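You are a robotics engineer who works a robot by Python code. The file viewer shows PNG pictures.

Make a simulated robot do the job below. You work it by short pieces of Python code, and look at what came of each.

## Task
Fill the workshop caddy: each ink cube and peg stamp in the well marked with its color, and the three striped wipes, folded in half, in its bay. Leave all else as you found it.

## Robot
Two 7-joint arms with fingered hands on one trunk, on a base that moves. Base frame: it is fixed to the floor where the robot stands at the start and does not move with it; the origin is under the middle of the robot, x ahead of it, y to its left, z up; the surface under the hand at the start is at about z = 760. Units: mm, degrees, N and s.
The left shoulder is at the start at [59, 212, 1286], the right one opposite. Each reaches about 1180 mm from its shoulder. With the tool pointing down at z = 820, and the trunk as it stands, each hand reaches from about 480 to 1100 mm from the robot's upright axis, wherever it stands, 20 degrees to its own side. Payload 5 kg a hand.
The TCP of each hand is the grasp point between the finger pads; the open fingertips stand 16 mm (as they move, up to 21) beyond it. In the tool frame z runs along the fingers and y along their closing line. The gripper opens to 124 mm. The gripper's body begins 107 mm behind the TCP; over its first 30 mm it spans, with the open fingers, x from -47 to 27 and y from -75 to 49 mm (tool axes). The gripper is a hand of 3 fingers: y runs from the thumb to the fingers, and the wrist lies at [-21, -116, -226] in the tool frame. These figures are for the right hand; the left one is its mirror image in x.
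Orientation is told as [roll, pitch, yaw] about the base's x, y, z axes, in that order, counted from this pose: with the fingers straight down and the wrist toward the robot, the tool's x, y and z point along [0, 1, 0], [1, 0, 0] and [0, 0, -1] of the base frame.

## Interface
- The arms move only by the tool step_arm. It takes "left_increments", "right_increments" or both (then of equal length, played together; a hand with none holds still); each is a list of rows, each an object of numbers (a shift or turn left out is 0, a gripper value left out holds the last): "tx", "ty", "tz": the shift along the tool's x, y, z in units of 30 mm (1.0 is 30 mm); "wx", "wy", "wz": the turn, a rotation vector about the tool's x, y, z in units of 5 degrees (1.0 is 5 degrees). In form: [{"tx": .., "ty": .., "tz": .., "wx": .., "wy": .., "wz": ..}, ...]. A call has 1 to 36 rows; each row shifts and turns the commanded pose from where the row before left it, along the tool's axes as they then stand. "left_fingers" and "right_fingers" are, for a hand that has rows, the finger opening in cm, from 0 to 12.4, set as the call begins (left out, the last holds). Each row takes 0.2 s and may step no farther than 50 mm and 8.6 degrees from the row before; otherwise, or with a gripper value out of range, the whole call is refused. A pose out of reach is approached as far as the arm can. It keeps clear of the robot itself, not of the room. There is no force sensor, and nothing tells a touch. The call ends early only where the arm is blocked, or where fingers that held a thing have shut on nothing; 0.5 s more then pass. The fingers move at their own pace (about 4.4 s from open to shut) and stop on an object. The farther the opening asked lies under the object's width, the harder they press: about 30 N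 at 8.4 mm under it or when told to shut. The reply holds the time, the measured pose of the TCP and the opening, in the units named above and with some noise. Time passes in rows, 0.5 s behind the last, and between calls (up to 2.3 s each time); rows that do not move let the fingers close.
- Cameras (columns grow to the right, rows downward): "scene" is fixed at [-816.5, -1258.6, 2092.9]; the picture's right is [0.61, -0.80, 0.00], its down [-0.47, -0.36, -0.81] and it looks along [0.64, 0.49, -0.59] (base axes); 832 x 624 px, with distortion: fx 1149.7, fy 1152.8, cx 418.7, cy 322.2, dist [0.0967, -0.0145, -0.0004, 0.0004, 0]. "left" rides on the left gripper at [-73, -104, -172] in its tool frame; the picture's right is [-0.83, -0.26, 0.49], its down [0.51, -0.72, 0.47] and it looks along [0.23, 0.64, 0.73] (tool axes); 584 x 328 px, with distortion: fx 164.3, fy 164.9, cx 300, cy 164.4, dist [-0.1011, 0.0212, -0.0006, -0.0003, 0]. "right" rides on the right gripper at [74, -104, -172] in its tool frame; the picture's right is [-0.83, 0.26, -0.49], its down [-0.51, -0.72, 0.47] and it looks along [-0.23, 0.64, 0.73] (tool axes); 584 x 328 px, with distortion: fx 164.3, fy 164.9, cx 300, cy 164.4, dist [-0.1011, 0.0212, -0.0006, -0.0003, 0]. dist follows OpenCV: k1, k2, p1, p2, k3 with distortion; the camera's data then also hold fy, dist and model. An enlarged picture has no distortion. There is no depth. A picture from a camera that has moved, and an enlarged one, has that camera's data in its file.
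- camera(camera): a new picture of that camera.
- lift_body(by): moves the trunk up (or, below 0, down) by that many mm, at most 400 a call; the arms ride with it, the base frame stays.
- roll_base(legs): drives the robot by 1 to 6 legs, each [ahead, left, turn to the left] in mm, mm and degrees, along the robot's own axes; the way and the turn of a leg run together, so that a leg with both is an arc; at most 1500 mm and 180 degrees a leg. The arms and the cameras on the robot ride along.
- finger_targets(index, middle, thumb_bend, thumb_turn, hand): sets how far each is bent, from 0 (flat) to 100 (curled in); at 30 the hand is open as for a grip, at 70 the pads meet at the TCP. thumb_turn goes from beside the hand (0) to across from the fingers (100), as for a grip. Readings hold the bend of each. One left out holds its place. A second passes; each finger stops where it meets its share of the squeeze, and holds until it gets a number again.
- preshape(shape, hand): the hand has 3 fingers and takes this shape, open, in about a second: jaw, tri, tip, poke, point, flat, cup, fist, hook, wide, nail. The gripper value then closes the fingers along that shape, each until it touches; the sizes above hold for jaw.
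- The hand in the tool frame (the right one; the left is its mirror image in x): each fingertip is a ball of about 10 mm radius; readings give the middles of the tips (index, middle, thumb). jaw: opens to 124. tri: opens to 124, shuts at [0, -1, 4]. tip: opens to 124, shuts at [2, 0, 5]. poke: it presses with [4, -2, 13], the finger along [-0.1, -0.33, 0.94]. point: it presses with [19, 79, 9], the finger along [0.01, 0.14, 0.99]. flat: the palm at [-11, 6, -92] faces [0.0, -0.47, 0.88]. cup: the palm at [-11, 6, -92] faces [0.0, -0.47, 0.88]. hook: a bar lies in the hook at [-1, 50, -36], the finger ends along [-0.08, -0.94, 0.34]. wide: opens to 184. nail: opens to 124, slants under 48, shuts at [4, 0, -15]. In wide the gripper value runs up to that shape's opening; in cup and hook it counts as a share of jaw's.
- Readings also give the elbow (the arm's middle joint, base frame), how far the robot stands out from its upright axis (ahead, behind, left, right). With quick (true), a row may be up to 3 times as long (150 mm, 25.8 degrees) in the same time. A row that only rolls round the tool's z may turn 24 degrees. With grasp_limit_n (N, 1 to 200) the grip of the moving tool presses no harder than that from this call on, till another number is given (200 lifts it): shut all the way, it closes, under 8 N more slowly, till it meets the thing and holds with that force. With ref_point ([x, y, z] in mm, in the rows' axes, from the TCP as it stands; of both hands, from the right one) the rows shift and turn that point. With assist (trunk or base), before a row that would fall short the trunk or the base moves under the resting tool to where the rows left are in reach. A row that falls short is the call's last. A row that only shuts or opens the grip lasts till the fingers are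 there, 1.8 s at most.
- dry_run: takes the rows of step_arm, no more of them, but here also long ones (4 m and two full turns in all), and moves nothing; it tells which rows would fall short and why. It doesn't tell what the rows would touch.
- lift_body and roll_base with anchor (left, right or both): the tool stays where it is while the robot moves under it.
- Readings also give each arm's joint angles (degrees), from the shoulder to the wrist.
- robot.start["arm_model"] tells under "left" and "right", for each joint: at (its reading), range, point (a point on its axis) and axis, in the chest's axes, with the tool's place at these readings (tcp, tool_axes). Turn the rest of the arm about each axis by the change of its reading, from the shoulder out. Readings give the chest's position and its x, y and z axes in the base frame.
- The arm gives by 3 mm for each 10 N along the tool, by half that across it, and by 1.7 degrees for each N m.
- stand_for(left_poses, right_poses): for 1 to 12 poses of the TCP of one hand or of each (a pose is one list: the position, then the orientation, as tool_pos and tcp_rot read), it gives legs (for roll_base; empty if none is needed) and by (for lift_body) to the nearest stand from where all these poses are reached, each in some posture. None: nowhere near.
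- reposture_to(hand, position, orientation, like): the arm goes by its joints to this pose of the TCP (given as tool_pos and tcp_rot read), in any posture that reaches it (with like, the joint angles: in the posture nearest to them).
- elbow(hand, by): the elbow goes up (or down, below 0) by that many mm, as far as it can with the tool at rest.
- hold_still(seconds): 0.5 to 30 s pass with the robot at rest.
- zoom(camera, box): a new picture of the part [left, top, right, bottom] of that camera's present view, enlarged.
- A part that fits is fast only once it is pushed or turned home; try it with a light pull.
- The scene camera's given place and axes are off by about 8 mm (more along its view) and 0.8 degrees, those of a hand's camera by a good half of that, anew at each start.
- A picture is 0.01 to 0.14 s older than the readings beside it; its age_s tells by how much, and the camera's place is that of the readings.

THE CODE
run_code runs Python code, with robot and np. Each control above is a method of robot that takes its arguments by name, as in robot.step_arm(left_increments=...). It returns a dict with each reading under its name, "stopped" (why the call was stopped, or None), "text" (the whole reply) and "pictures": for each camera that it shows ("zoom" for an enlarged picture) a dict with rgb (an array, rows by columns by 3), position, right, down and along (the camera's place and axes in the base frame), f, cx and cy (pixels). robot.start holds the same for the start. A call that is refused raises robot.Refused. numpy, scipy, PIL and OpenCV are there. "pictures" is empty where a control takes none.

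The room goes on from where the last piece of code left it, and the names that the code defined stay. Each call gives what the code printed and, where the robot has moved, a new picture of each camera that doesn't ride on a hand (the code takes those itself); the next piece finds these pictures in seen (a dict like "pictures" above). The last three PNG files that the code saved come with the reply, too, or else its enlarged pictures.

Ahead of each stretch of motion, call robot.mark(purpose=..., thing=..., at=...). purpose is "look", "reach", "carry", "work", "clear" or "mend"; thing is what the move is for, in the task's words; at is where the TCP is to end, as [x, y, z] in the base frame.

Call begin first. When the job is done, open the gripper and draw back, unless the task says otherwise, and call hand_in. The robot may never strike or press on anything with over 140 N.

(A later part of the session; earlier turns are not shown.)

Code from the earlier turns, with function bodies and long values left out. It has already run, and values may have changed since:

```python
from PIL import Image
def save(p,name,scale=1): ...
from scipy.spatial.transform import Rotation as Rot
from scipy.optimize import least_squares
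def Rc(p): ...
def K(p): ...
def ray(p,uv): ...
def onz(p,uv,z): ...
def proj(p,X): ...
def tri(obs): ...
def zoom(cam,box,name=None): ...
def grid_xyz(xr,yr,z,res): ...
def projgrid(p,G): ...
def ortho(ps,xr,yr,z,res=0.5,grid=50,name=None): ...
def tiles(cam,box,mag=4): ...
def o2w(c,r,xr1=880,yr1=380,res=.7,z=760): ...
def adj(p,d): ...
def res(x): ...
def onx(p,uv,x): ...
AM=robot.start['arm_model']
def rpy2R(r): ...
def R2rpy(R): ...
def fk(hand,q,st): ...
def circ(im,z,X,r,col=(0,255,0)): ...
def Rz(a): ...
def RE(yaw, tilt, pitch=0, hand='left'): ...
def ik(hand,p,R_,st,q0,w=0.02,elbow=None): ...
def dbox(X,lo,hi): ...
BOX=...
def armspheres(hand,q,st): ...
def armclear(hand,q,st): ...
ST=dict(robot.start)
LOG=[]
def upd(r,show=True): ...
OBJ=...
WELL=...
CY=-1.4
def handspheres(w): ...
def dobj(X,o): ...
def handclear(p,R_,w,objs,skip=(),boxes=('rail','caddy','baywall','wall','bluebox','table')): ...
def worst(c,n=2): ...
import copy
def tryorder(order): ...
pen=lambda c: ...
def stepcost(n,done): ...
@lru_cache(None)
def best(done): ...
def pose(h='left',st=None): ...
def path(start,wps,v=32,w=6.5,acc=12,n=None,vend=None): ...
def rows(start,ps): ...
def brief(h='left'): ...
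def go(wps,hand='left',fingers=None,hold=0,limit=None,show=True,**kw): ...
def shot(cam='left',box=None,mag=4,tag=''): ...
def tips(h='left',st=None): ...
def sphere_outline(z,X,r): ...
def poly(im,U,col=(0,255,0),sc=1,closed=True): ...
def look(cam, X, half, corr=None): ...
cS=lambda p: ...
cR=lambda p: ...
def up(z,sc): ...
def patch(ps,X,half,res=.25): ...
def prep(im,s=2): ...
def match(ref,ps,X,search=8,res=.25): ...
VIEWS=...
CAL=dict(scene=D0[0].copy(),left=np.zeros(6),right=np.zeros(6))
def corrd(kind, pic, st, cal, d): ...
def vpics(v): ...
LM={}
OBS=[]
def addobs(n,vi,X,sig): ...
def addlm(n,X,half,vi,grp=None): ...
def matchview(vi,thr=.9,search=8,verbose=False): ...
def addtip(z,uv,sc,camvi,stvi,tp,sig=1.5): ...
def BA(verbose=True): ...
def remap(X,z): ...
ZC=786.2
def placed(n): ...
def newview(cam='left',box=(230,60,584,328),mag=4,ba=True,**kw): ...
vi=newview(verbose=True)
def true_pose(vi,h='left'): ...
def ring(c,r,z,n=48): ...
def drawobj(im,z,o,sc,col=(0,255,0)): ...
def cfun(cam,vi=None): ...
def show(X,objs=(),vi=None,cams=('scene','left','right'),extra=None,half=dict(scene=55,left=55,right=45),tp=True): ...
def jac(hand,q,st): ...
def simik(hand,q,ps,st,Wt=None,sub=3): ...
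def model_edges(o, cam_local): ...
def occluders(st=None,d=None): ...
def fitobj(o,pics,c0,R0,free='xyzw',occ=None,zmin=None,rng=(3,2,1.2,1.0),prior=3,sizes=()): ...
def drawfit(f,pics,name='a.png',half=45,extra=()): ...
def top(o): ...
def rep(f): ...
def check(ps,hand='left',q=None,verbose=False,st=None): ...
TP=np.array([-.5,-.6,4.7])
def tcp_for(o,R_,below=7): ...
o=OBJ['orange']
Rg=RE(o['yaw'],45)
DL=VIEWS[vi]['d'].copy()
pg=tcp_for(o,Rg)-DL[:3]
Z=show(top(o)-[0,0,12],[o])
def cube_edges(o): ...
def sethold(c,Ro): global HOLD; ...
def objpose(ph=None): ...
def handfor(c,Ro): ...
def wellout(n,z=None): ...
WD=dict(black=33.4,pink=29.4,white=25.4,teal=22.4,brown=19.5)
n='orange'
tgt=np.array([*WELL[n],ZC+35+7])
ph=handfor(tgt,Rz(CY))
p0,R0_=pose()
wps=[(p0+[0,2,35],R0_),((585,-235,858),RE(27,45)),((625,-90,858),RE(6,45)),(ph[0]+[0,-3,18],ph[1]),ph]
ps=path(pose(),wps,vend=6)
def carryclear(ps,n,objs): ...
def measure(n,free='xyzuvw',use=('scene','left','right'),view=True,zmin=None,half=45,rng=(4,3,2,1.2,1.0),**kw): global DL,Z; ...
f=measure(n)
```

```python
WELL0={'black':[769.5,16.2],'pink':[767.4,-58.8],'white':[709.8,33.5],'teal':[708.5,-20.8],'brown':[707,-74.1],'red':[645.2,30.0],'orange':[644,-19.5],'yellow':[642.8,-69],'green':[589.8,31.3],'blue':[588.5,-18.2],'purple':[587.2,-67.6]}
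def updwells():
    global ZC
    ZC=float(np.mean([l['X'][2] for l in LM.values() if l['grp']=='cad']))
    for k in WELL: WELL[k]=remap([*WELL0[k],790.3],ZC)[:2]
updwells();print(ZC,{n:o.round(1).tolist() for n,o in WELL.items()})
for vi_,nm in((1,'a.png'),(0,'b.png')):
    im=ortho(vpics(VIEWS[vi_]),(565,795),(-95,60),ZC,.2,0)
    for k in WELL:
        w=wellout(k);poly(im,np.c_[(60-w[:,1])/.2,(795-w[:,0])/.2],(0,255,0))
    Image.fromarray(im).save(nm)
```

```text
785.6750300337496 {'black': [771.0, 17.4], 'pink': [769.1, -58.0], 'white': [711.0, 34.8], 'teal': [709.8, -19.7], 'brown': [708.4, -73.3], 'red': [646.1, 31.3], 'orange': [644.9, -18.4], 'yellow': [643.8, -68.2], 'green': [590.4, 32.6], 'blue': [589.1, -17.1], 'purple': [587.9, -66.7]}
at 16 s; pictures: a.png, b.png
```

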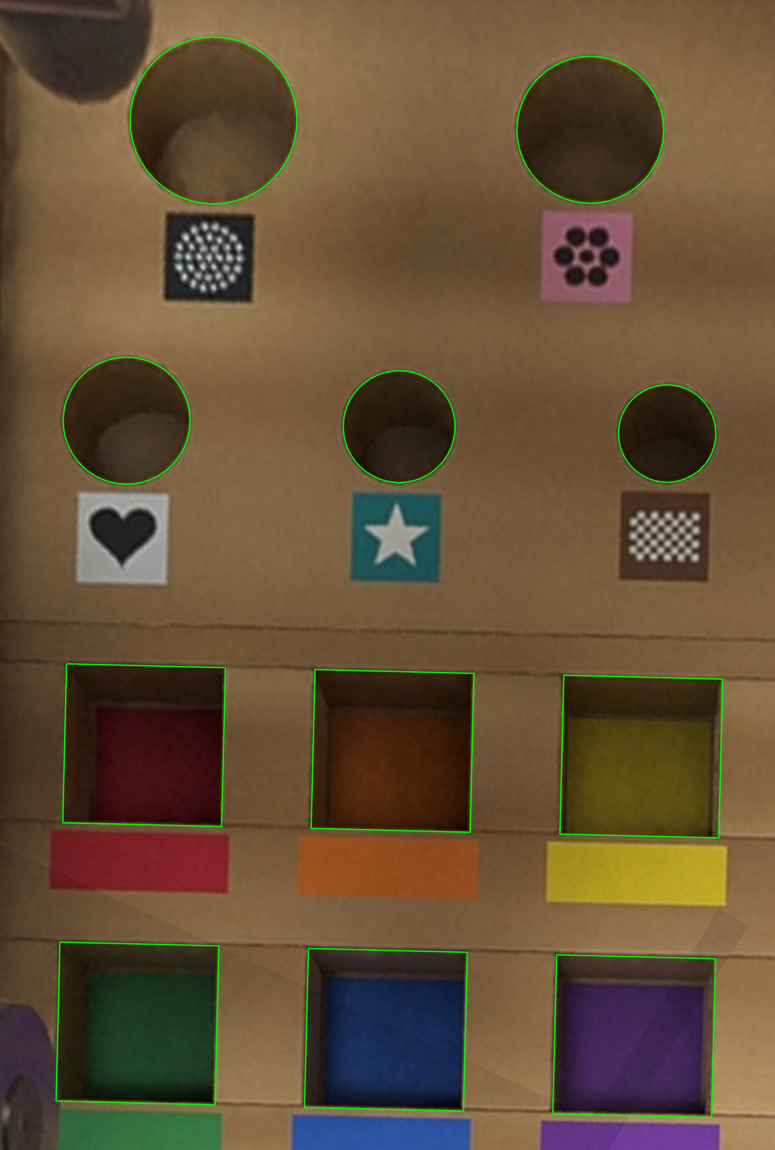

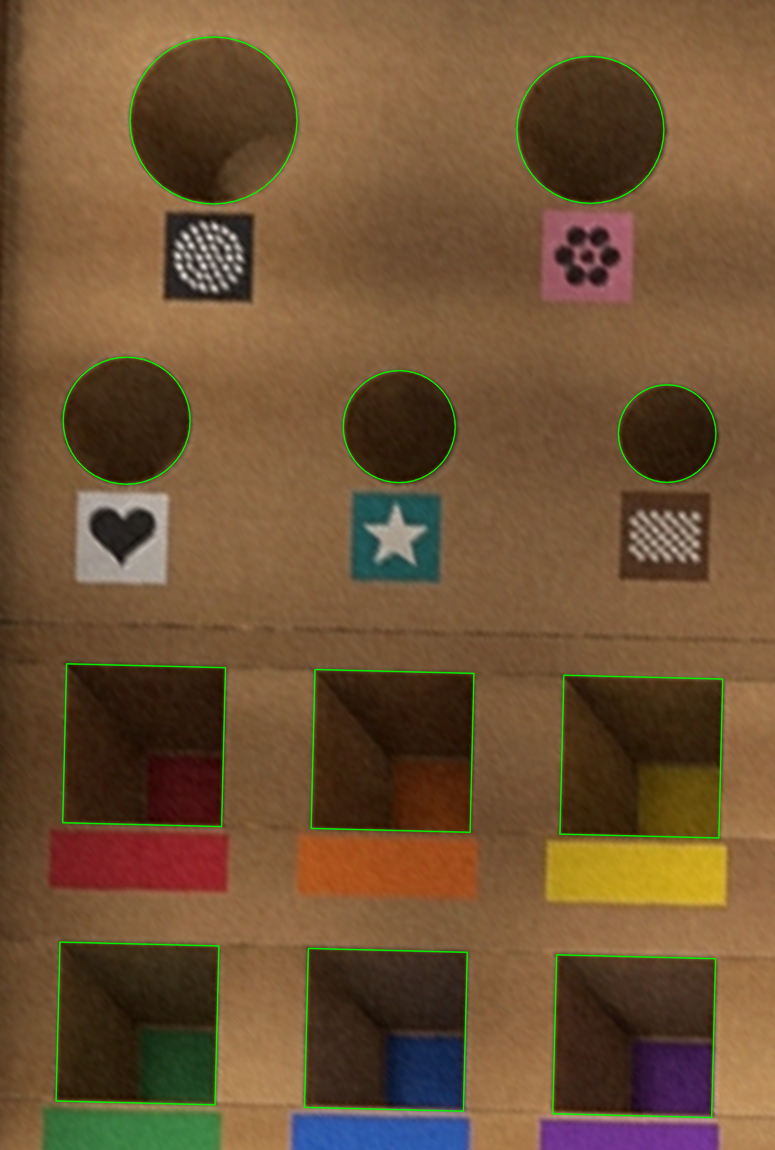

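```python
sethold(f['c'],f['R'])
def over(n,gap,yaw=None):
    o=OBJ[n];c,Ro=objpose()
    if o['k']=='cube': Rt=Rz(CY+90*round((np.degrees(np.arctan2(Ro[1,0],Ro[0,0]))-CY)/90))
    else:
        ax=np.cross(Ro[:,2],[0,0,1.]);Rt=Rot.from_rotvec(ax/max(np.linalg.norm(ax),1e-9)*np.arcsin(np.linalg.norm(ax))).as_matrix()@Ro
        if yaw is not None:
            y=(Rt@HOLD[1].T)[:,1];Rt=Rz(yaw-np.degrees(np.arctan2(y[1],y[0])))@Rt
    return handfor([*WELL[n],ZC+o['h']+gap],Rt)
ph=over(n,2);print(ph[0])
go([ph],v=6,acc=4,hold=1)
f=measure(n)
```

```text
[644.7  -13.63 819.16]
left t 17.3 pos [645.0, -13.3, 819.7] rot [-45.1, 0.3, -1.0] w 25.6 elbow [337.9, 544.0, 1080.9] q [76.0, 48.1, -86.8, 112.0, 18.4, -29.9, 108.0] tips [[-2.1, 21.3, 5.1], [13.6, -2.7, -71.5], [-1.0, -21.8, 3.6]] chest [40.7, 0.3, 1294.2] {'shelf': 102, 'wall': 135, 'table': 84, 'bluebox': 484, 'rail': 143, 'caddy': 61, 'baywall': 46}
view 6 matches 23
d [ 0.22 -1.15  0.51 -0.07 -0.05  0.02] cal [ 1.65  4.39  3.45 -0.38 -0.15  0.02]
c [645.33 -17.8  822.89] eul [ 0.03  0.26 -1.12] n [69, 39, 72] inl 0.97 sd [0.11 0.08 0.08 0.25 0.31 0.44]
moved [ 0.12  0.29 -0.32] bottom [645.17 -17.78 787.89] to well [-0.26 -0.64] gap 2.2
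at 17 s; pictures: scene, a.png
```

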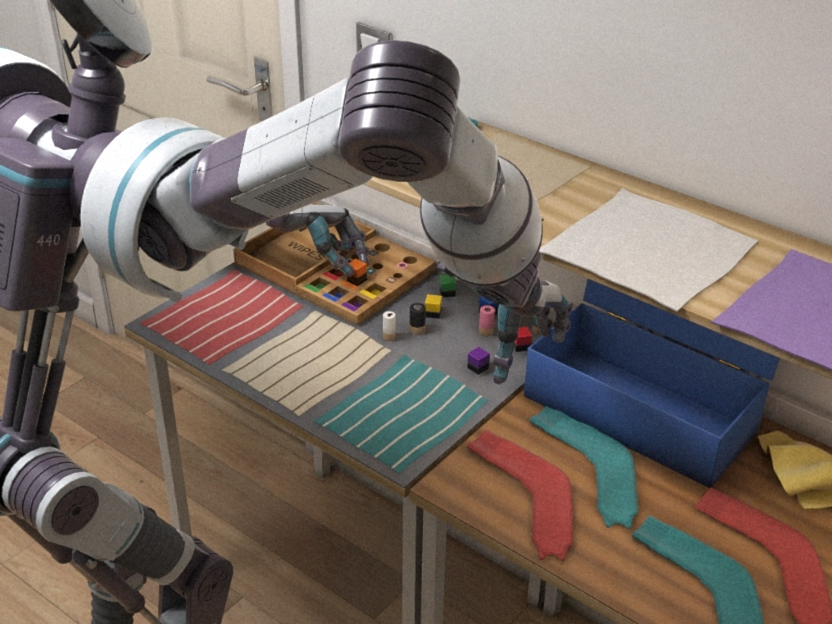

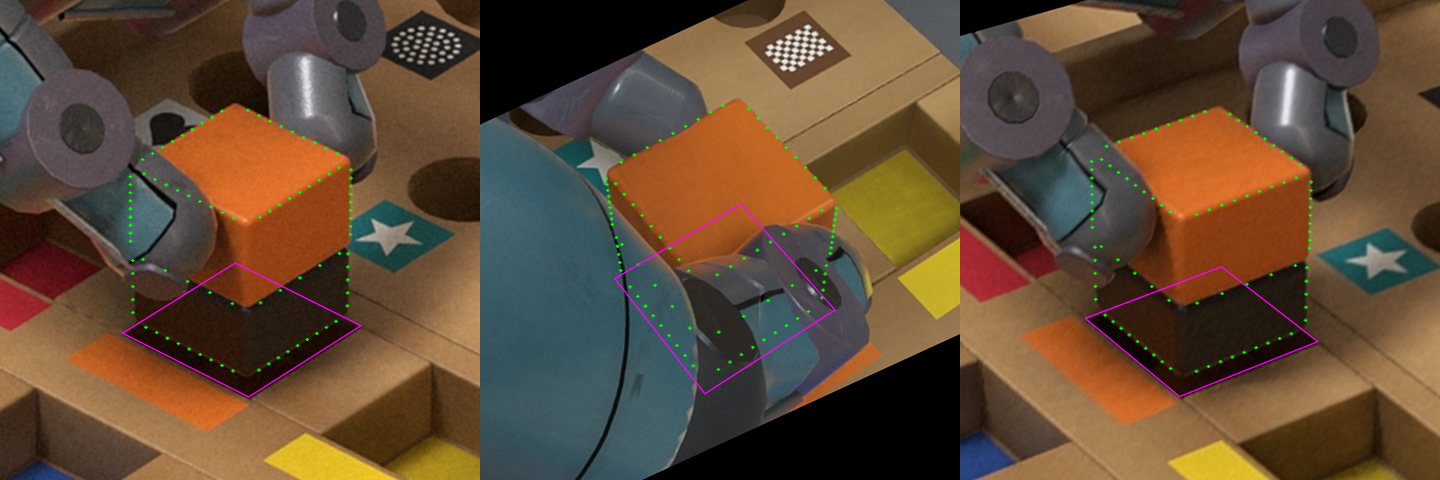

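```python
sethold(f['c'],f['R'])
go([over(n,-1),over(n,-13.5)],v=6,acc=4)
f=measure(n,view=False,zmin=ZC+1)
```

```text
left t 18.5 pos [644.3, -14.2, 803.2] rot [-45.0, 0.4, -1.0] w 26.0 elbow [335.0, 540.0, 1069.8] q [74.2, 47.4, -86.3, 110.6, 17.1, -29.0, 107.9] tips [[-2.1, 21.3, 5.1], [13.6, -2.7, -71.5], [0.4, -22.9, 3.4]] chest [40.7, 0.1, 1294.2] {'shelf': 113, 'wall': 136, 'table': 67, 'bluebox': 481, 'rail': 137, 'caddy': 44, 'baywall': 29}
c [644.66 -18.52 806.43] eul [ 0.71  0.16 -1.5 ] n [44, 39, 45] inl 0.95 sd [0.11 0.08 0.09 0.32 0.43 0.48]
moved [0.03 0.19 0.05] bottom [644.58 -18.08 771.44] to well [ 0.34 -0.33] gap -14.2
at 19 s; pictures: scene, a.png
```

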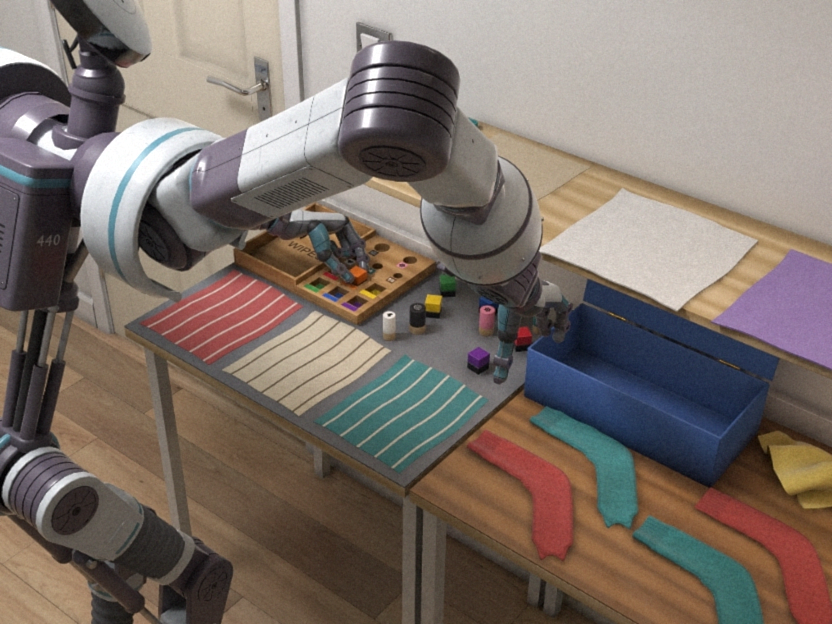

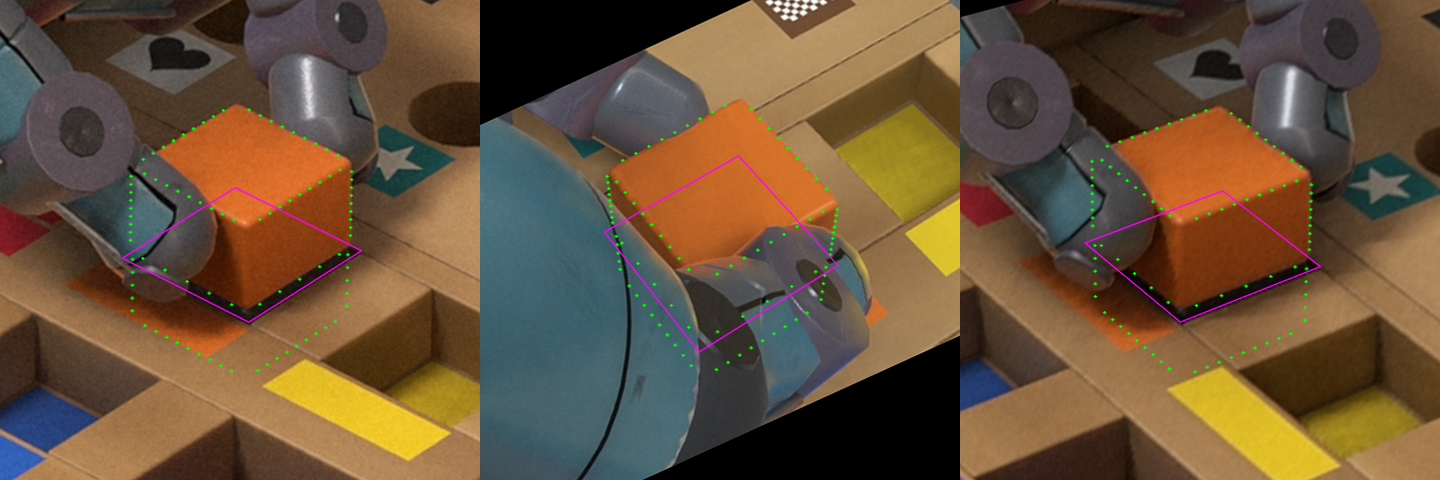

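```python
def besttile(ps,X,r=32):
    b=None
    for p in ps[:-1]:
        u=proj(p,X);D=(X-p['position'])@p['along'];h,w=p['rgb'].shape[:2];m=min(u[0],u[1],w-u[0],h-u[1])*D/p['f']
        if b is None or m>b[0]: b=(m,p)
    return b[1] if b[0]>8 else None
def objspheres(skip):
    return np.array([[*o['p'],o['z0']+z_,o['d']/2*(1.2 if o['k']=='cube' else 1)] for k,o in OBJ.items() if k not in skip for z_ in np.linspace(10,o['h']-8,4)])
for k in ['white','black','pink','brown','teal','green','yellow','blue','red']:
    o=OBJ[k];pics=[besttile(vpics(VIEWS[i]),top(o)-[0,0,o['h']/2]) for i in (1,2,3,4)+((0,) if k in('white','black','pink','yellow') else ())];pics=[p for p in pics if p is not None]
    if o['k']=='peg':
        o.setdefault('hc',40);f_=fitobj(o,pics,top(o),np.eye(3),'xyz',objspheres([k]),sizes=('d','h','hc'));o.update(d=f_['o']['d'],hc=f_['o']['hc'])
    else: f_=fitobj(o,pics,top(o),Rz(o['yaw']),'xyzw',objspheres([k]));o['yaw']=f_['eul'][2]
    print(k,f_['c'],f_['c'][:2]-o['p'],f_['eul'][2].round(1),f_['inl'],f_['n'],[round(float(f_['o'][a]),1) for a in('d','h','hc')]);o['p']=f_['c'][:2].copy()
    if k in('pink','brown','blue'): drawfit(f_,pics[:3],{'pink':'a.png','brown':'b.png','blue':'c.png'}[k])
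```

```text
white [ 560.86 -167.56  813.9 ] [0.42 0.34] 0.0 0.99 [76, 62, 76, 73] [24.1, 53.0, 36.6]
black [ 613.48 -195.66  813.66] [0.15 0.23] 0.0 0.92 [76, 63, 69, 11, 74] [31.5, 53.0, 36.3]
pink [ 689.77 -304.84  813.76] [0.52 0.17] 0.0 0.99 [76, 55, 63, 75, 73] [28.2, 52.9, 37.0]
brown [ 737.23 -325.09  813.91] [0.53 0.18] 0.0 0.96 [65, 30, 59, 52] [17.7, 53.0, 36.5]
teal [ 754.62 -381.84  813.48] [ 0.97 -0.64] 0.0 0.98 [73, 29, 59, 70] [20.9, 52.7, 36.1]
green [ 751.26 -167.63  794.26] [ 2.99 -0.46] 41.9 0.99 [81, 47, 72, 40] [29.8, 35.0, 19.3]
yellow [ 675.29 -187.72  794.84] [ 1.3  -0.42] 28.4 0.95 [92, 86, 92, 8, 74] [29.8, 35.0, 19.3]
blue [ 747.56 -271.85  794.48] [ 2.25 -1.32] -8.4 0.96 [91, 44, 90, 92] [29.8, 35.0, 19.3]
red [ 693.09 -383.11  794.88] [ 1.36 -1.74] 48.3 0.94 [82, 73, 88, 90] [29.8, 35.0, 19.3]
at 19 s; pictures: a.png, b.png, c.png
```

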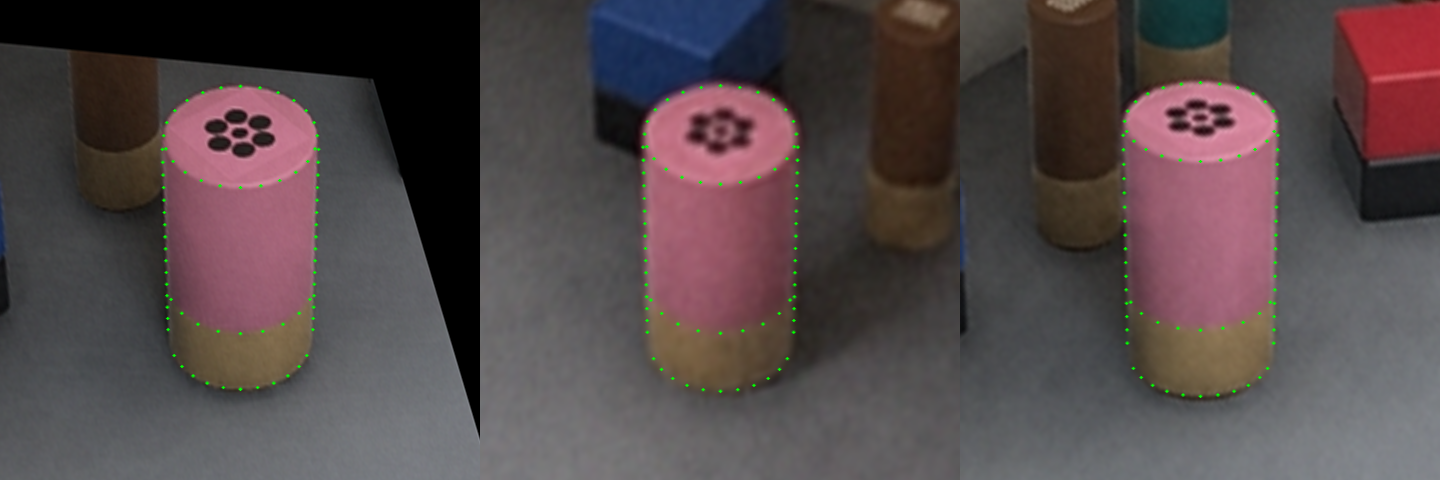

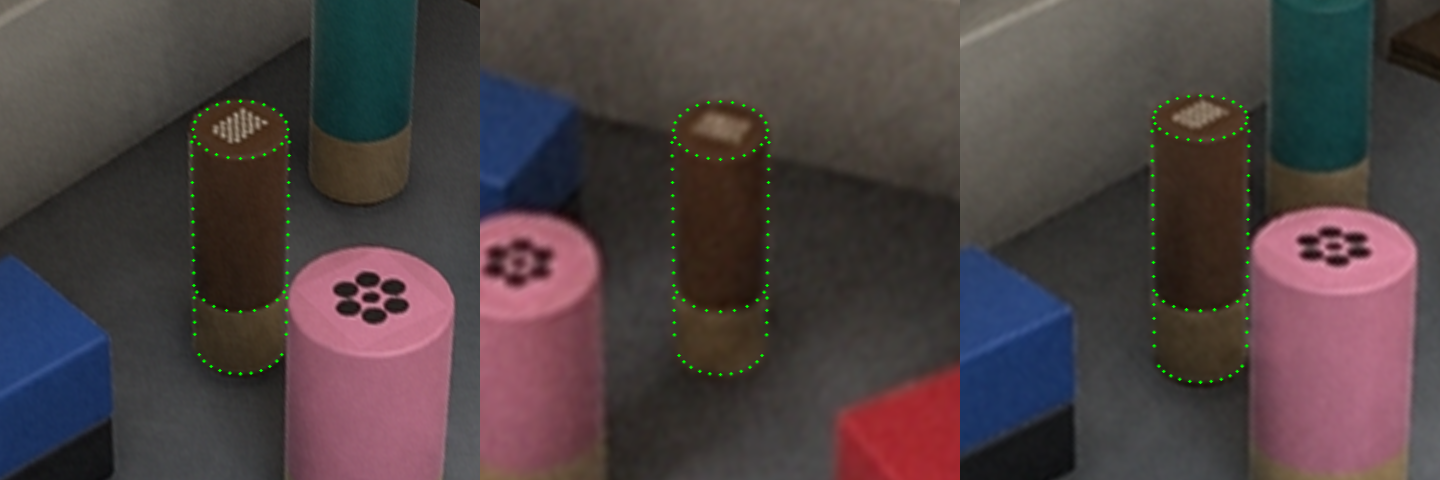

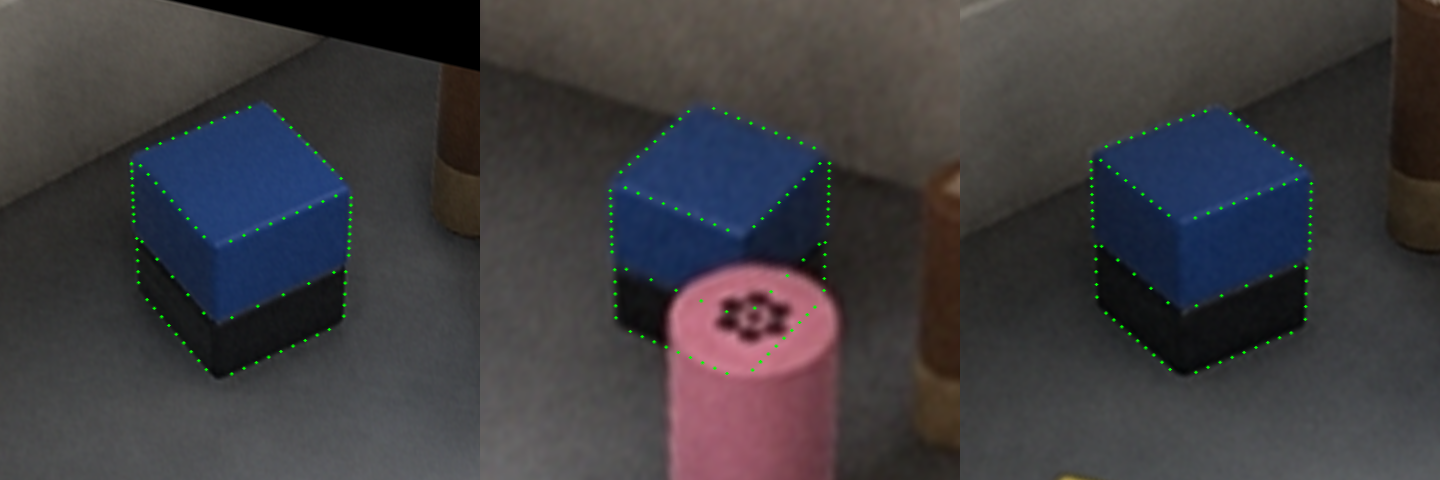

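```python
for k,o in OBJ.items():
    if o['k']=='peg': o.update(h=53,z0=760.8,hc=36.5)
    else: o.update(z0=759.9)
def placed(n):
    o=copy.deepcopy(OBJ[n]);o['p']=np.array(WELL[n]);o['z0']=769.3 if o['k']=='cube' else 766.5;o['yaw']=CY;return o
OBJ['orange']=placed('orange')
def handpath(ps,w,skip=()):
    m={}
    for ph in ps:
        for k,v in handclear(*ph,w,OBJ,skip).items(): m[k]=min(m.get(k,1e9),v)
    return worst(m,4)
def yawof(R_): return np.degrees(np.arctan2(R_[1,1],R_[0,1]))
def reachplan(n,yaw,zt=848,hov=26,tilt=45,below=7,via=None,start=None):
    p0,R0_=start or pose();o=OBJ[n];Rg=RE(yaw,tilt);pg=tcp_for(o,Rg,below);y0=yawof(R0_)
    mid=lambda t:np.r_[(p0*(1-t)+pg*t)[:2]+(0 if via is None else np.array(via)),zt]
    return [(p0+[0,0,24],R0_),(mid(.25),RE(y0+(yaw-y0)*.25,tilt)),(mid(.75),RE(y0+(yaw-y0)*.85,tilt)),(pg+[0,0,hov],Rg)],(pg,Rg)
wps,g=reachplan('pink',55);ps=path(pose(),wps+[g]);m,q,el=check(ps);print(len(ps),m,q,el,handpath(ps,44,['orange','pink']))
o2=placed('pink')
for yp in(50,60,70):
    R2=RE(yp,45);p2=tcp_for(o2,R2);w2=[(g[0]+[0,0,35],g[1]),((700,-260,856),RE(55,45)),((735,-150,856),RE((55+yp)/2,45)),(p2+[-4,-6,38],R2),(p2+[0,0,26],R2),(p2,R2)]
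    ps2=path(g,w2);print(yp,check(ps2,q=q),handpath(ps2,34,['pink']))
```

```text
15 {'shelf': 37, 'table': 74, 'caddy': 51, 'baywall': 36, 'jl': 18} [ 63.2  -5.3 -77.3  82.8 -17.5 -94.4 144. ] [372. 133. 931.] [('caddy', 10), ('blue', 16), ('black', 24), ('baywall', 29)]
50 ({'shelf': 21, 'wall': 78, 'table': 80, 'caddy': 56, 'baywall': 64, 'jl': 17}, array([ 63.6,  22.9, -69.9, 100.4,  -8. , -79.6, 136.3]), array([365., 367., 951.])) [('rail', 7), ('caddy', 16), ('wall', 18), ('blue', 22)]
60 ({'shelf': 22, 'wall': 85, 'table': 80, 'caddy': 56, 'baywall': 68, 'jl': 17}, array([ 62.7,  18.4, -68.9,  98. , -11.6, -89. , 140.9]), array([367., 331., 939.])) [('rail', 11), ('caddy', 16), ('wall', 22), ('blue', 22)]
70 ({'shelf': 23, 'wall': 89, 'table': 80, 'caddy': 56, 'baywall': 68, 'jl': 13}, array([ 62.1,  13.7, -67.7,  94.4, -14.7, -97.5, 145.1]), array([370., 293., 930.])) [('rail', 15), ('caddy', 16), ('blue', 22), ('wall', 26)]
at 19 s; pictures: none, as the robot has not moved
```

```python
def release(n,w):
    robot.mark(purpose='clear',thing=n+(' ink cube' if OBJ[n]['k']=='cube' else ' peg stamp'),at=pose()[0].round().tolist())
    upd(robot.step_arm(left_increments=[{'tx':0}],left_fingers=w));print('released',ST['left_width'],ST['left_fingertips'])
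    OBJ[n]=placed(n)
    if n+'T' in LM: LM[n+'T']['live']=False
def nm_(n): return n+(' ink cube' if OBJ[n]['k']=='cube' else ' peg stamp')
def hover(n,yaw,w,**kw):
    global G,DL
    wps,G=reachplan(n,yaw,**kw);robot.mark(purpose='reach',thing=nm_(n),at=G[0].round().tolist());go(wps,fingers=w)
    vi=newview(box=(250,60,584,328));DL=VIEWS[vi]['d'].copy();updwells()
    return vi
release('orange',4.0)
n='pink';vi=hover(n,55,4.5)
Z=show(top(OBJ[n]),[OBJ[n]],vi)
```

```text
released 38.8 [[-1.1, 29.7, 5.2], [11.7, -5.1, -59.0], [0.4, -31.2, 3.5]]
left t 23.3 pos [685.8, -302.3, 835.6] rot [-45.4, -0.3, 54.9] w 42.8 elbow [402.8, 140.0, 957.9] q [68.5, -4.3, -81.5, 85.4, -11.8, -97.8, 147.2] tips [[-1.3, 31.5, 5.2], [11.6, -5.0, -56.9], [0.0, -33.9, 3.7]] chest [40.8, 0.0, 1293.4] {'shelf': 46, 'wall': 163, 'table': 98, 'bluebox': 135, 'rail': 174, 'caddy': 120, 'baywall': 121}
view 7 matches 3
d [-0.12  0.6  -0.84  0.02  0.02  0.03] cal [ 1.81  4.59  3.54 -0.39 -0.15  0.03]
at 23 s; pictures: scene, a.png, b.png, c.png
```

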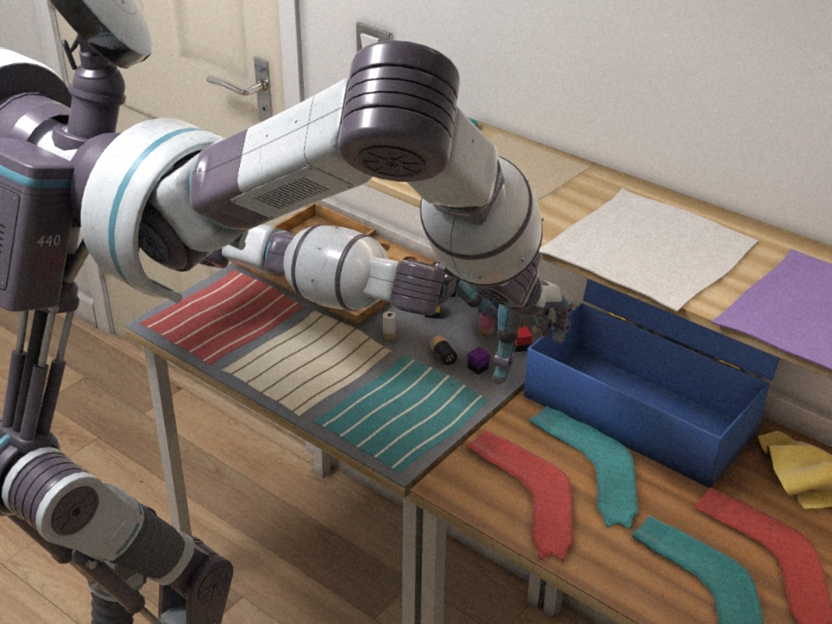

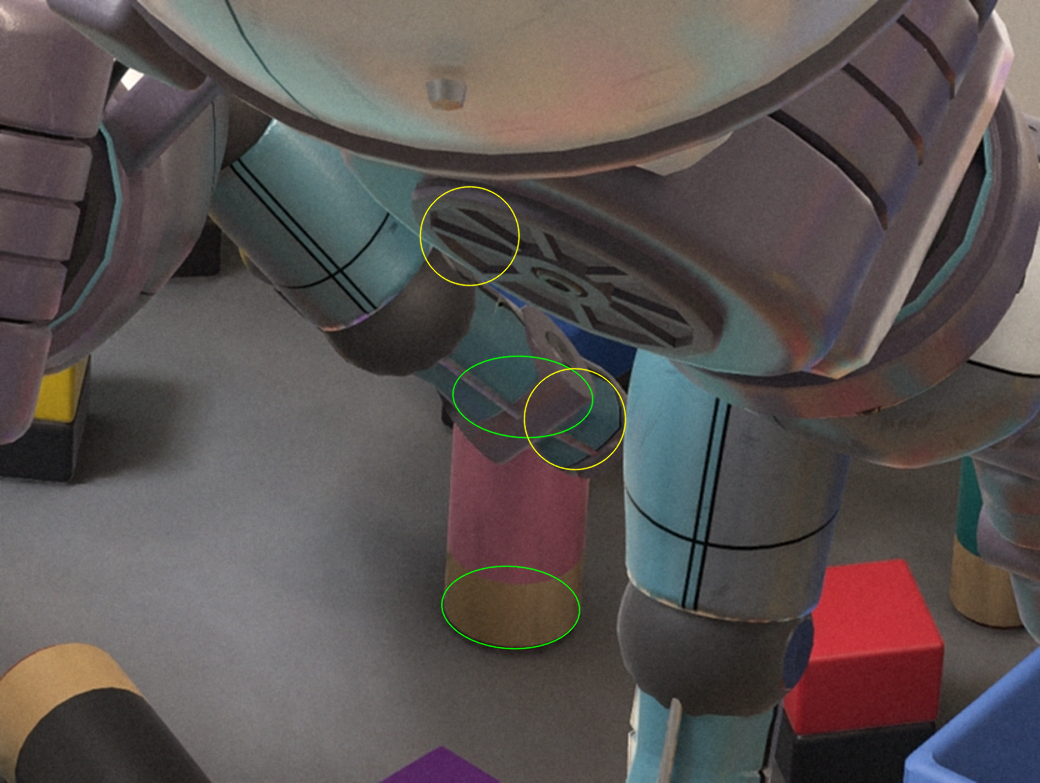

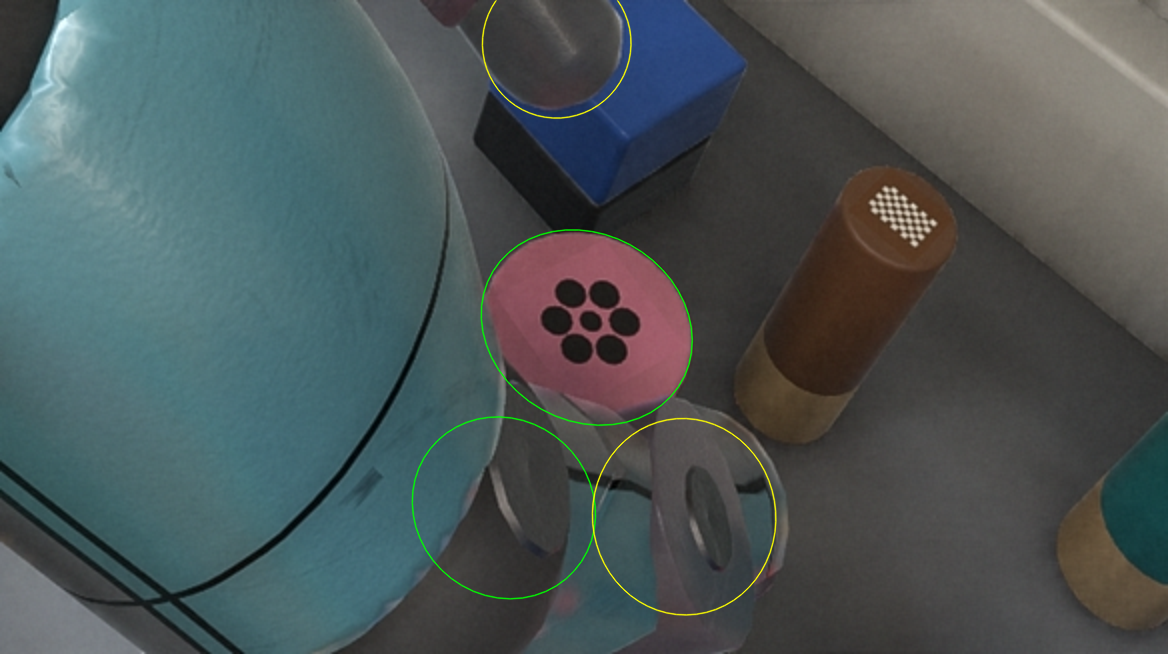

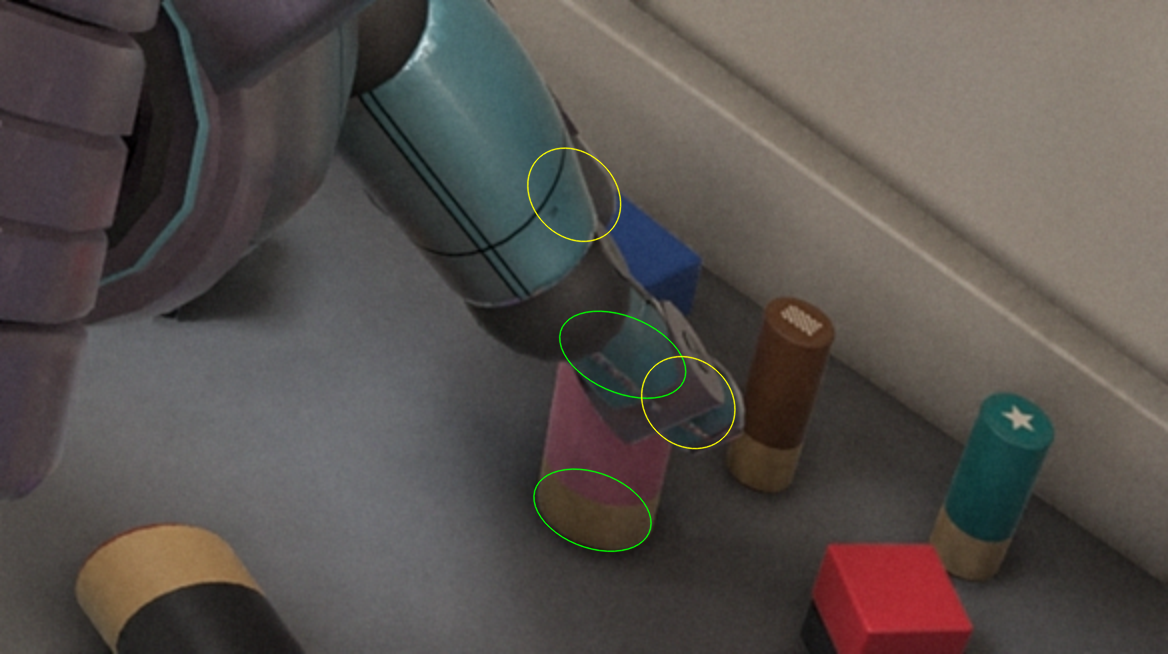

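```python
zoom('scene',[330,230,530,380],'a.png');zoom('right',[60,20,270,170],'b.png')
save(robot.camera(camera='left')['pictures']['left'],'c.png',2)
print(LOG[-1]['text'])
p0=pose('left',LOG[-2]);wps,_=reachplan('pink',55,start=p0)
for p,R_ in path(p0,wps): print(p.round(),R2rpy(R_).round(),worst(handclear(p,R_,44,OBJ),2))
```

```text
clock: 23.3
left_tool_pos: [685.8, -302.3, 835.6]
left_tcp_rot: [-45.4, -0.3, 54.9]
left_width: 42.8
left_shape: tip
left_bend: [55.0, 93.0, 56.0, 100.0]
left_fingertips: [[-1.3, 31.5, 5.2], [11.6, -5.0, -56.9], [0.0, -33.9, 3.7]]
left_joint angles: [68.5, -4.3, -81.5, 85.4, -11.8, -97.8, 147.2]
left_elbow: [402.8, 140.0, 957.9]
right_tool_pos: [422.3, -552.6, 995.3]
right_tcp_rot: [-0.3, -0.1, 0.0]
right_width: 123.6
right_shape: jaw
right_bend: [30.0, 30.0, 30.0, 97.0]
right_fingertips: [[8.2, 70.4, 3.5], [-16.5, 72.3, 5.9], [-0.3, -71.7, 1.8]]
right_joint angles: [32.8, 129.5, -53.5, 131.9, 18.5, -8.0, 93.8]
right_elbow: [31.1, -599.2, 1567.1]
left joints allow a turn about the tool's z of: [360.0, -70.0]
trunk travel left (down, up): [-476.0, 87.0]
robot x, y, heading: [1.7, 1.4, 0.1]
stands out: [720.0, 260.0, 280.0, 690.0]
chest position: [40.8, 0.0, 1293.4]
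chest axes: [[0.9217, 0.0001, -0.3878], [-0.0001, 1.0, 0.0001], [0.3878, 0.0, 0.9217]]
[644. -14. 810.] [-45.   0.  -1.] [('orange', 7), ('caddy', 11)]
[644. -14. 827.] [-45.   0.  -1.] [('orange', 16), ('caddy', 28)]
[648. -37. 841.] [-45.   0.   3.] [('orange', 28), ('caddy', 42)]
[652. -66. 847.] [-45.   0.   9.] [('orange', 47), ('caddy', 47)]
[656. -95. 848.] [-45.   0.  15.] [('caddy', 49), ('orange', 53)]
[ 660. -121.  848.] [-45.   0.  21.] [('black', 46), ('caddy', 50)]
[ 664. -144.  848.] [-45.   0.  27.] [('black', 30), ('yellow', 47)]
[ 667. -168.  848.] [-45.   0.  33.] [('black', 24), ('yellow', 43)]
[ 671. -193.  848.] [-45.   0.  40.] [('black', 30), ('yellow', 42)]
[ 675. -223.  848.] [-45.   0.  45.] [('yellow', 42), ('black', 46)]
[ 680. -253.  846.] [-45.   0.  50.] [('pink', 28), ('black', 49)]
[ 684. -279.  841.] [-45.   0.  53.] [('pink', 16), ('blue', 42)]
[ 686. -296.  837.] [-45.   0.  54.] [('pink', 14), ('blue', 37)]
[ 687. -302.  836.] [-45.   0.  55.] [('pink', 16), ('blue', 35)]
at 23 s; pictures: a.png, b.png, c.png
```

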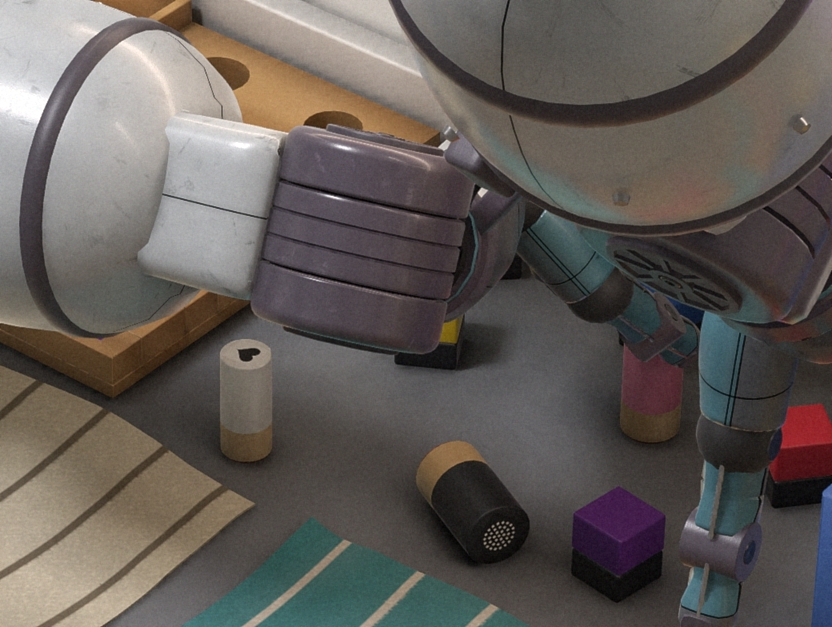

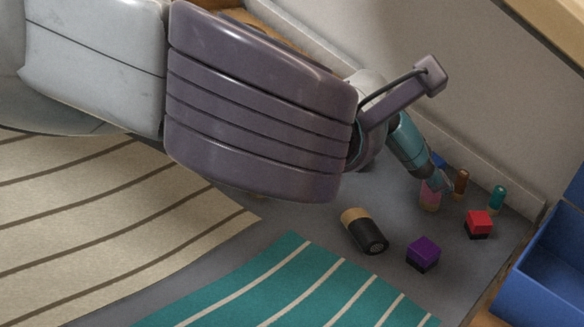

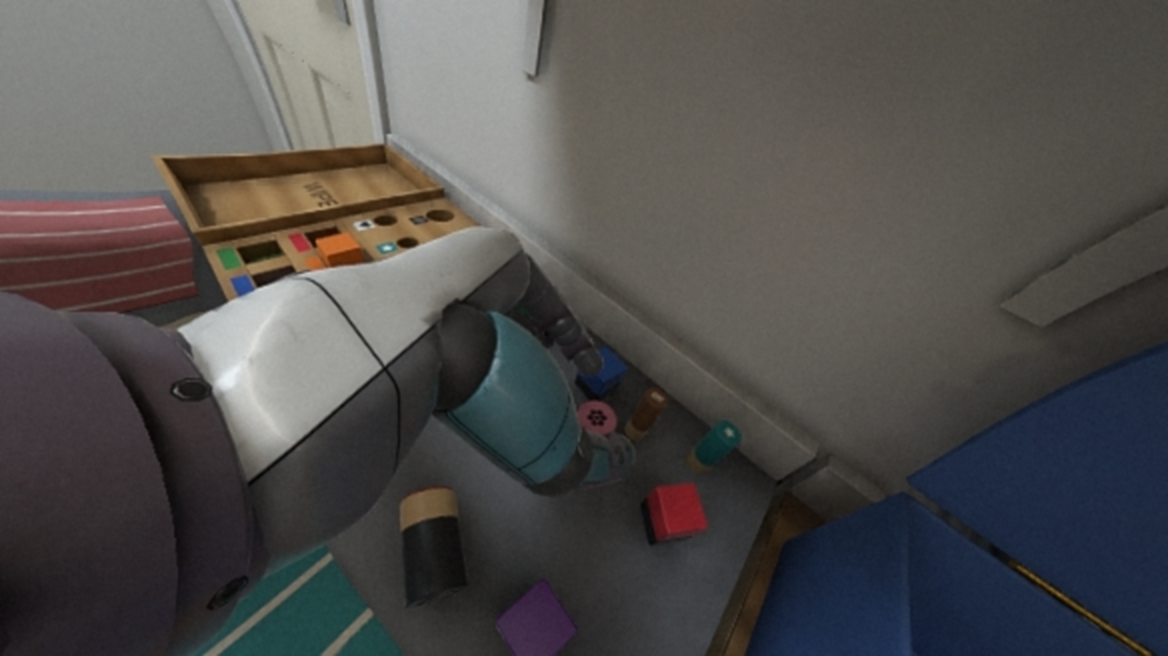

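```python
LM['blackT']['live']=False
BA();updwells()
def regview(vi,pr=(1.5,.2)):
    v=VIEWS[vi];ob=[a for a in OBS if a[1]==vi];raw=v['pics'][-1]
    def f(d):
        a=adj(raw,corrd(v['kind'],raw,v['st'],CAL[v['kind']],d));r=[d/([pr[0]]*3+[pr[1]]*3)]
        for n_,_,c,sg in ob:
            e=np.cross(LM[n_]['X']-a['position'],c@Rc(a))/sg;r.append(e/np.sqrt(np.sqrt(1+e@e/4)))
        return np.concatenate(r)
    s=least_squares(f,v['d']);v['d']=s.x;return np.sqrt((s.fun[6:]**2).sum()/max(len(ob),1))
def newview(cam='left',box=(230,60,584,328),mag=4,**kw):
    s=shot(cam,box,mag);VIEWS.append(dict(kind=cam,pics=s['tiles']+[s['full']],st=s['st'],d=VIEWS[2]['d'].copy() if cam=='right' else np.zeros(6)));vi=len(VIEWS)-1
    n_=matchview(vi,**kw);e=regview(vi,(1.5,.2) if cam=='left' else (2,.2));print('view',vi,cam,'matches',n_,'rms',round(e,2),'d',VIEWS[vi]['d']);return vi
for k in ['white','pink','brown','teal','green','yellow','blue','red','purple']:
    o=OBJ[k];pics=[besttile(vpics(VIEWS[i]),top(o)-[0,0,o['h']/2]) for i in (1,2,3,4)+((0,) if k in('white','pink','yellow','purple') else ())];pics=[p for p in pics if p is not None]
    f_=fitobj(o,pics,top(o),np.eye(3) if o['k']=='peg' else Rz(o['yaw']),'xyz' if o['k']=='peg' else 'xyzw',objspheres([k]))
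    print(k,f_['c'],f_['c'][:2]-o['p'],f_['eul'][2].round(1),f_['inl']);o['p']=f_['c'][:2].copy();o['z0']=f_['c'][2]-o['h']
    if o['k']=='cube': o['yaw']=f_['eul'][2]
# the fallen peg
zb_=[cfun('scene')(zoom('scene',[400,320,490,390])),besttile(vpics(VIEWS[7]),np.array([570,-290,776.]))]
def Raxis(az): 
    z=np.array([np.cos(np.radians(az)),np.sin(np.radians(az)),0]);x=np.array([0,0,1.]);return np.c_[x,np.cross(z,x),z]
zz=cfun('scene')(zoom('scene',[330,230,530,380]));ct=onz(zz,(499,536),776.3);print(ct,onz(zz,(446,470),776.3))
cb=onz(zz,(446,470),776.3);az=np.degrees(np.arctan2(*(ct-cb)[1::-1]));print(az)
pics=[p for p in zb_ if p is not None];fb=fitobj(OBJ['black'],pics,ct,Raxis(az),'xyzw',rng=(4,3,2,1.2));rep(fb);print(fb['R'][:,2]);drawfit(fb,pics,'a.png')
```

```text
cost 17.4 196 {'scene': array([-2.98, -5.62, -0.94, -0.68, -0.19, -0.15]), 'left': array([ 1.81,  4.59,  3.54, -0.39, -0.15,  0.03]), 'right': array([ 1.68, -5.74,  0.96,  0.03, -0.11,  0.01])}
1 left [-0.07  0.21  0.38 -0.04  0.04  0.04]
2 right [-1.43  0.42 -0.24 -0.08 -0.07  0.02]
3 left [ 0.2  -0.05  0.35  0.04 -0.08 -0.02]
4 left [ 1.02  1.59 -0.93  0.01  0.06  0.12]
5 left [ 0.33 -1.23  0.66 -0.05 -0.09 -0.04]
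6 left [ 0.26 -1.18  0.68 -0.07 -0.05  0.02]
7 left [-0.12  0.6  -0.84  0.02  0.02  0.03]
{'cad': np.float64(785.28), 'peg': np.float64(814.05), 'wipe': np.float64(761.21)} heart [687.58  35.45 785.28] pinkL [744.22 -57.68 785.25] tip res [[0.3, -0.1, 0.1], [-0.6, 0.3, -0.4], [0.0, -0.9, 0.2], [-0.2, 0.1, -0.1]]
white [ 561.13 -167.62  813.84] [ 0.26 -0.06] 0.0 0.99
pink [ 690.07 -304.97  813.77] [ 0.3  -0.14] 0.0 0.97
brown [ 737.56 -325.25  813.91] [ 0.33 -0.16] 0.0 0.96
teal [ 755.06 -382.13  813.57] [ 0.44 -0.29] 0.0 0.98
green [ 751.57 -167.7   794.31] [ 0.31 -0.07] 41.9 0.99
yellow [ 675.61 -187.82  794.82] [ 0.31 -0.09] 28.4 0.94
blue [ 747.92 -272.02  794.44] [ 0.36 -0.16] -8.5 0.97
red [ 693.4  -383.31  794.87] [ 0.31 -0.19] 48.3 0.95
purple [ 589.03 -355.96  794.81] [0.83 0.54] -9.0 0.99
[ 562.41 -310.28  776.3 ] [ 586.91 -262.93  776.3 ]
-117.36183196174565
solution.py:74: UserWarning: Gimbal lock detected. Setting third angle to zero since it is not possible to uniquely determine all angles.
c [ 560.73 -311.12  778.11] eul [ 62.18 -90.     0.  ] n [74] inl 0.89 sd [1.75 1.22 1.63 0.28]
[-0.47 -0.88  0.  ]
at 23 s; pictures: a.png
```

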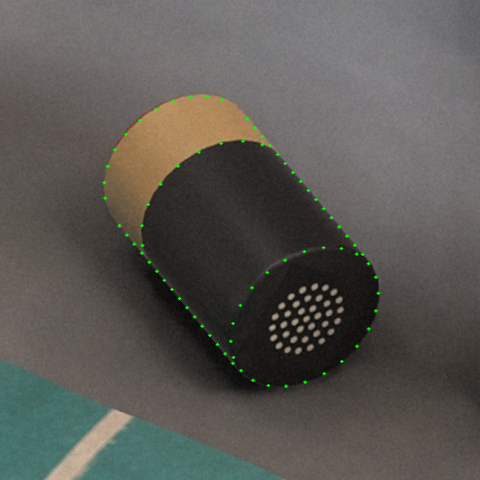

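```python
BLACK=dict(OBJ['black']);OBJ['black']=dict(k='peg',p=np.array([574.,-287]),d=62,h=32,z0=760.5)
TP=np.array([-.8,-.3,4.2])
def grasp(n,below=8,limit=12,tilt=45):
    o=OBJ[n];Rg=RE(yawof(G[1]),tilt);pg=tcp_for(o,Rg,below)-DL[:3]
    go([(pg+[0,0,15],Rg),(pg,Rg)],v=14,acc=7,vend=4)
    upd(robot.step_arm(left_increments=[{'tx':0}],left_fingers=0,grasp_limit_n=limit));brief()
    sethold(top(o),Rz(o.get('yaw',0)))
def measure(n,free=None,use=('scene','left','right'),view=True,zmin=None,half=45,rng=(4,3,2,1.2,1.0),well=True,**kw):
    global DL,Z
    o=OBJ[n];free=free or('xyzuvw' if o['k']=='cube' else 'xyzuv');vi=vr=None
    if view:
        vi=newview(box=(250,70,480,310));DL=VIEWS[vi]['d'].copy()
        if 'right' in use: vr=newview('right',box=(50,30,270,190),mag=4)
    c,Ro=objpose();Z={}
    for cam in use:
        cf=cfun(cam,dict(left=vi,right=vr).get(cam));Z[cam]=cf(look(cam,c-Ro[:,2]*o['h']/2,dict(scene=55,left=50,right=48)[cam],cf))
    pics=[Z[k] for k in use];f=fitobj(o,pics,c,Ro,free,np.r_[occluders(d=DL),objspheres([n,'black'] if OBJ['black']['d']>40 else [n])],zmin=zmin,rng=rng,**kw);rep(f)
    b=f['c']-f['R'][:,2]*o['h'];print('moved',f['c']-c,'axis',f['R'][:,2]*57.3,'bottom',b,'to well',WELL[n]-b[:2],'gap',round(b[2]-ZC,1))
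    drawfit(f,pics,'a.png',half,[wellout(n)] if well else []);return f
regview(7);DL=VIEWS[7]['d'].copy()
grasp('pink')
f=measure('pink',use=('scene','left','right'),well=False)
```

```text
left t 24.5 pos [687.9, -302.7, 809.4] rot [-44.8, 0.1, 54.9] w 42.8 elbow [408.0, 139.9, 964.9] q [69.7, -4.3, -84.6, 82.7, -9.1, -95.9, 150.6] tips [[-1.3, 31.5, 5.2], [11.6, -5.0, -56.9], [0.0, -33.9, 3.7]] chest [40.8, 0.1, 1293.7] {'shelf': 62, 'wall': 160, 'table': 73, 'bluebox': 124, 'rail': 161, 'caddy': 107, 'baywall': 119}
left t 26.0 pos [687.9, -302.8, 809.6] rot [-44.8, 0.1, 54.9] w 24.0 elbow [408.0, 139.9, 964.9] q [69.7, -4.3, -84.6, 82.7, -9.1, -95.9, 150.6] tips [[-1.9, 19.4, 5.2], [11.8, -4.6, -63.1], [-0.6, -23.1, 2.9]] chest [40.7, 0.1, 1293.7] {'shelf': 62, 'wall': 160, 'table': 73, 'bluebox': 124, 'rail': 161, 'caddy': 107, 'baywall': 119}
view 8 left matches 3 rms 0.97 d [ 0.04  0.44 -1.34 -0.   -0.01  0.12]
view 9 right matches 10 rms 0.35 d [-1.38  0.37 -0.14 -0.04 -0.05  0.01]
c [ 689.91 -304.44  814.29] eul [ 0.12  0.16 -0.  ] n [45, 26, 34] inl 0.97 sd [0.35 0.17 0.36 0.26 0.39]
moved [-0.16  0.53  0.52] axis [ 0.16 -0.12 57.3 ] bottom [ 689.76 -304.32  761.29] to well [ 80.04 246.66] gap -24.0
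at 26 s; pictures: scene, a.png
```

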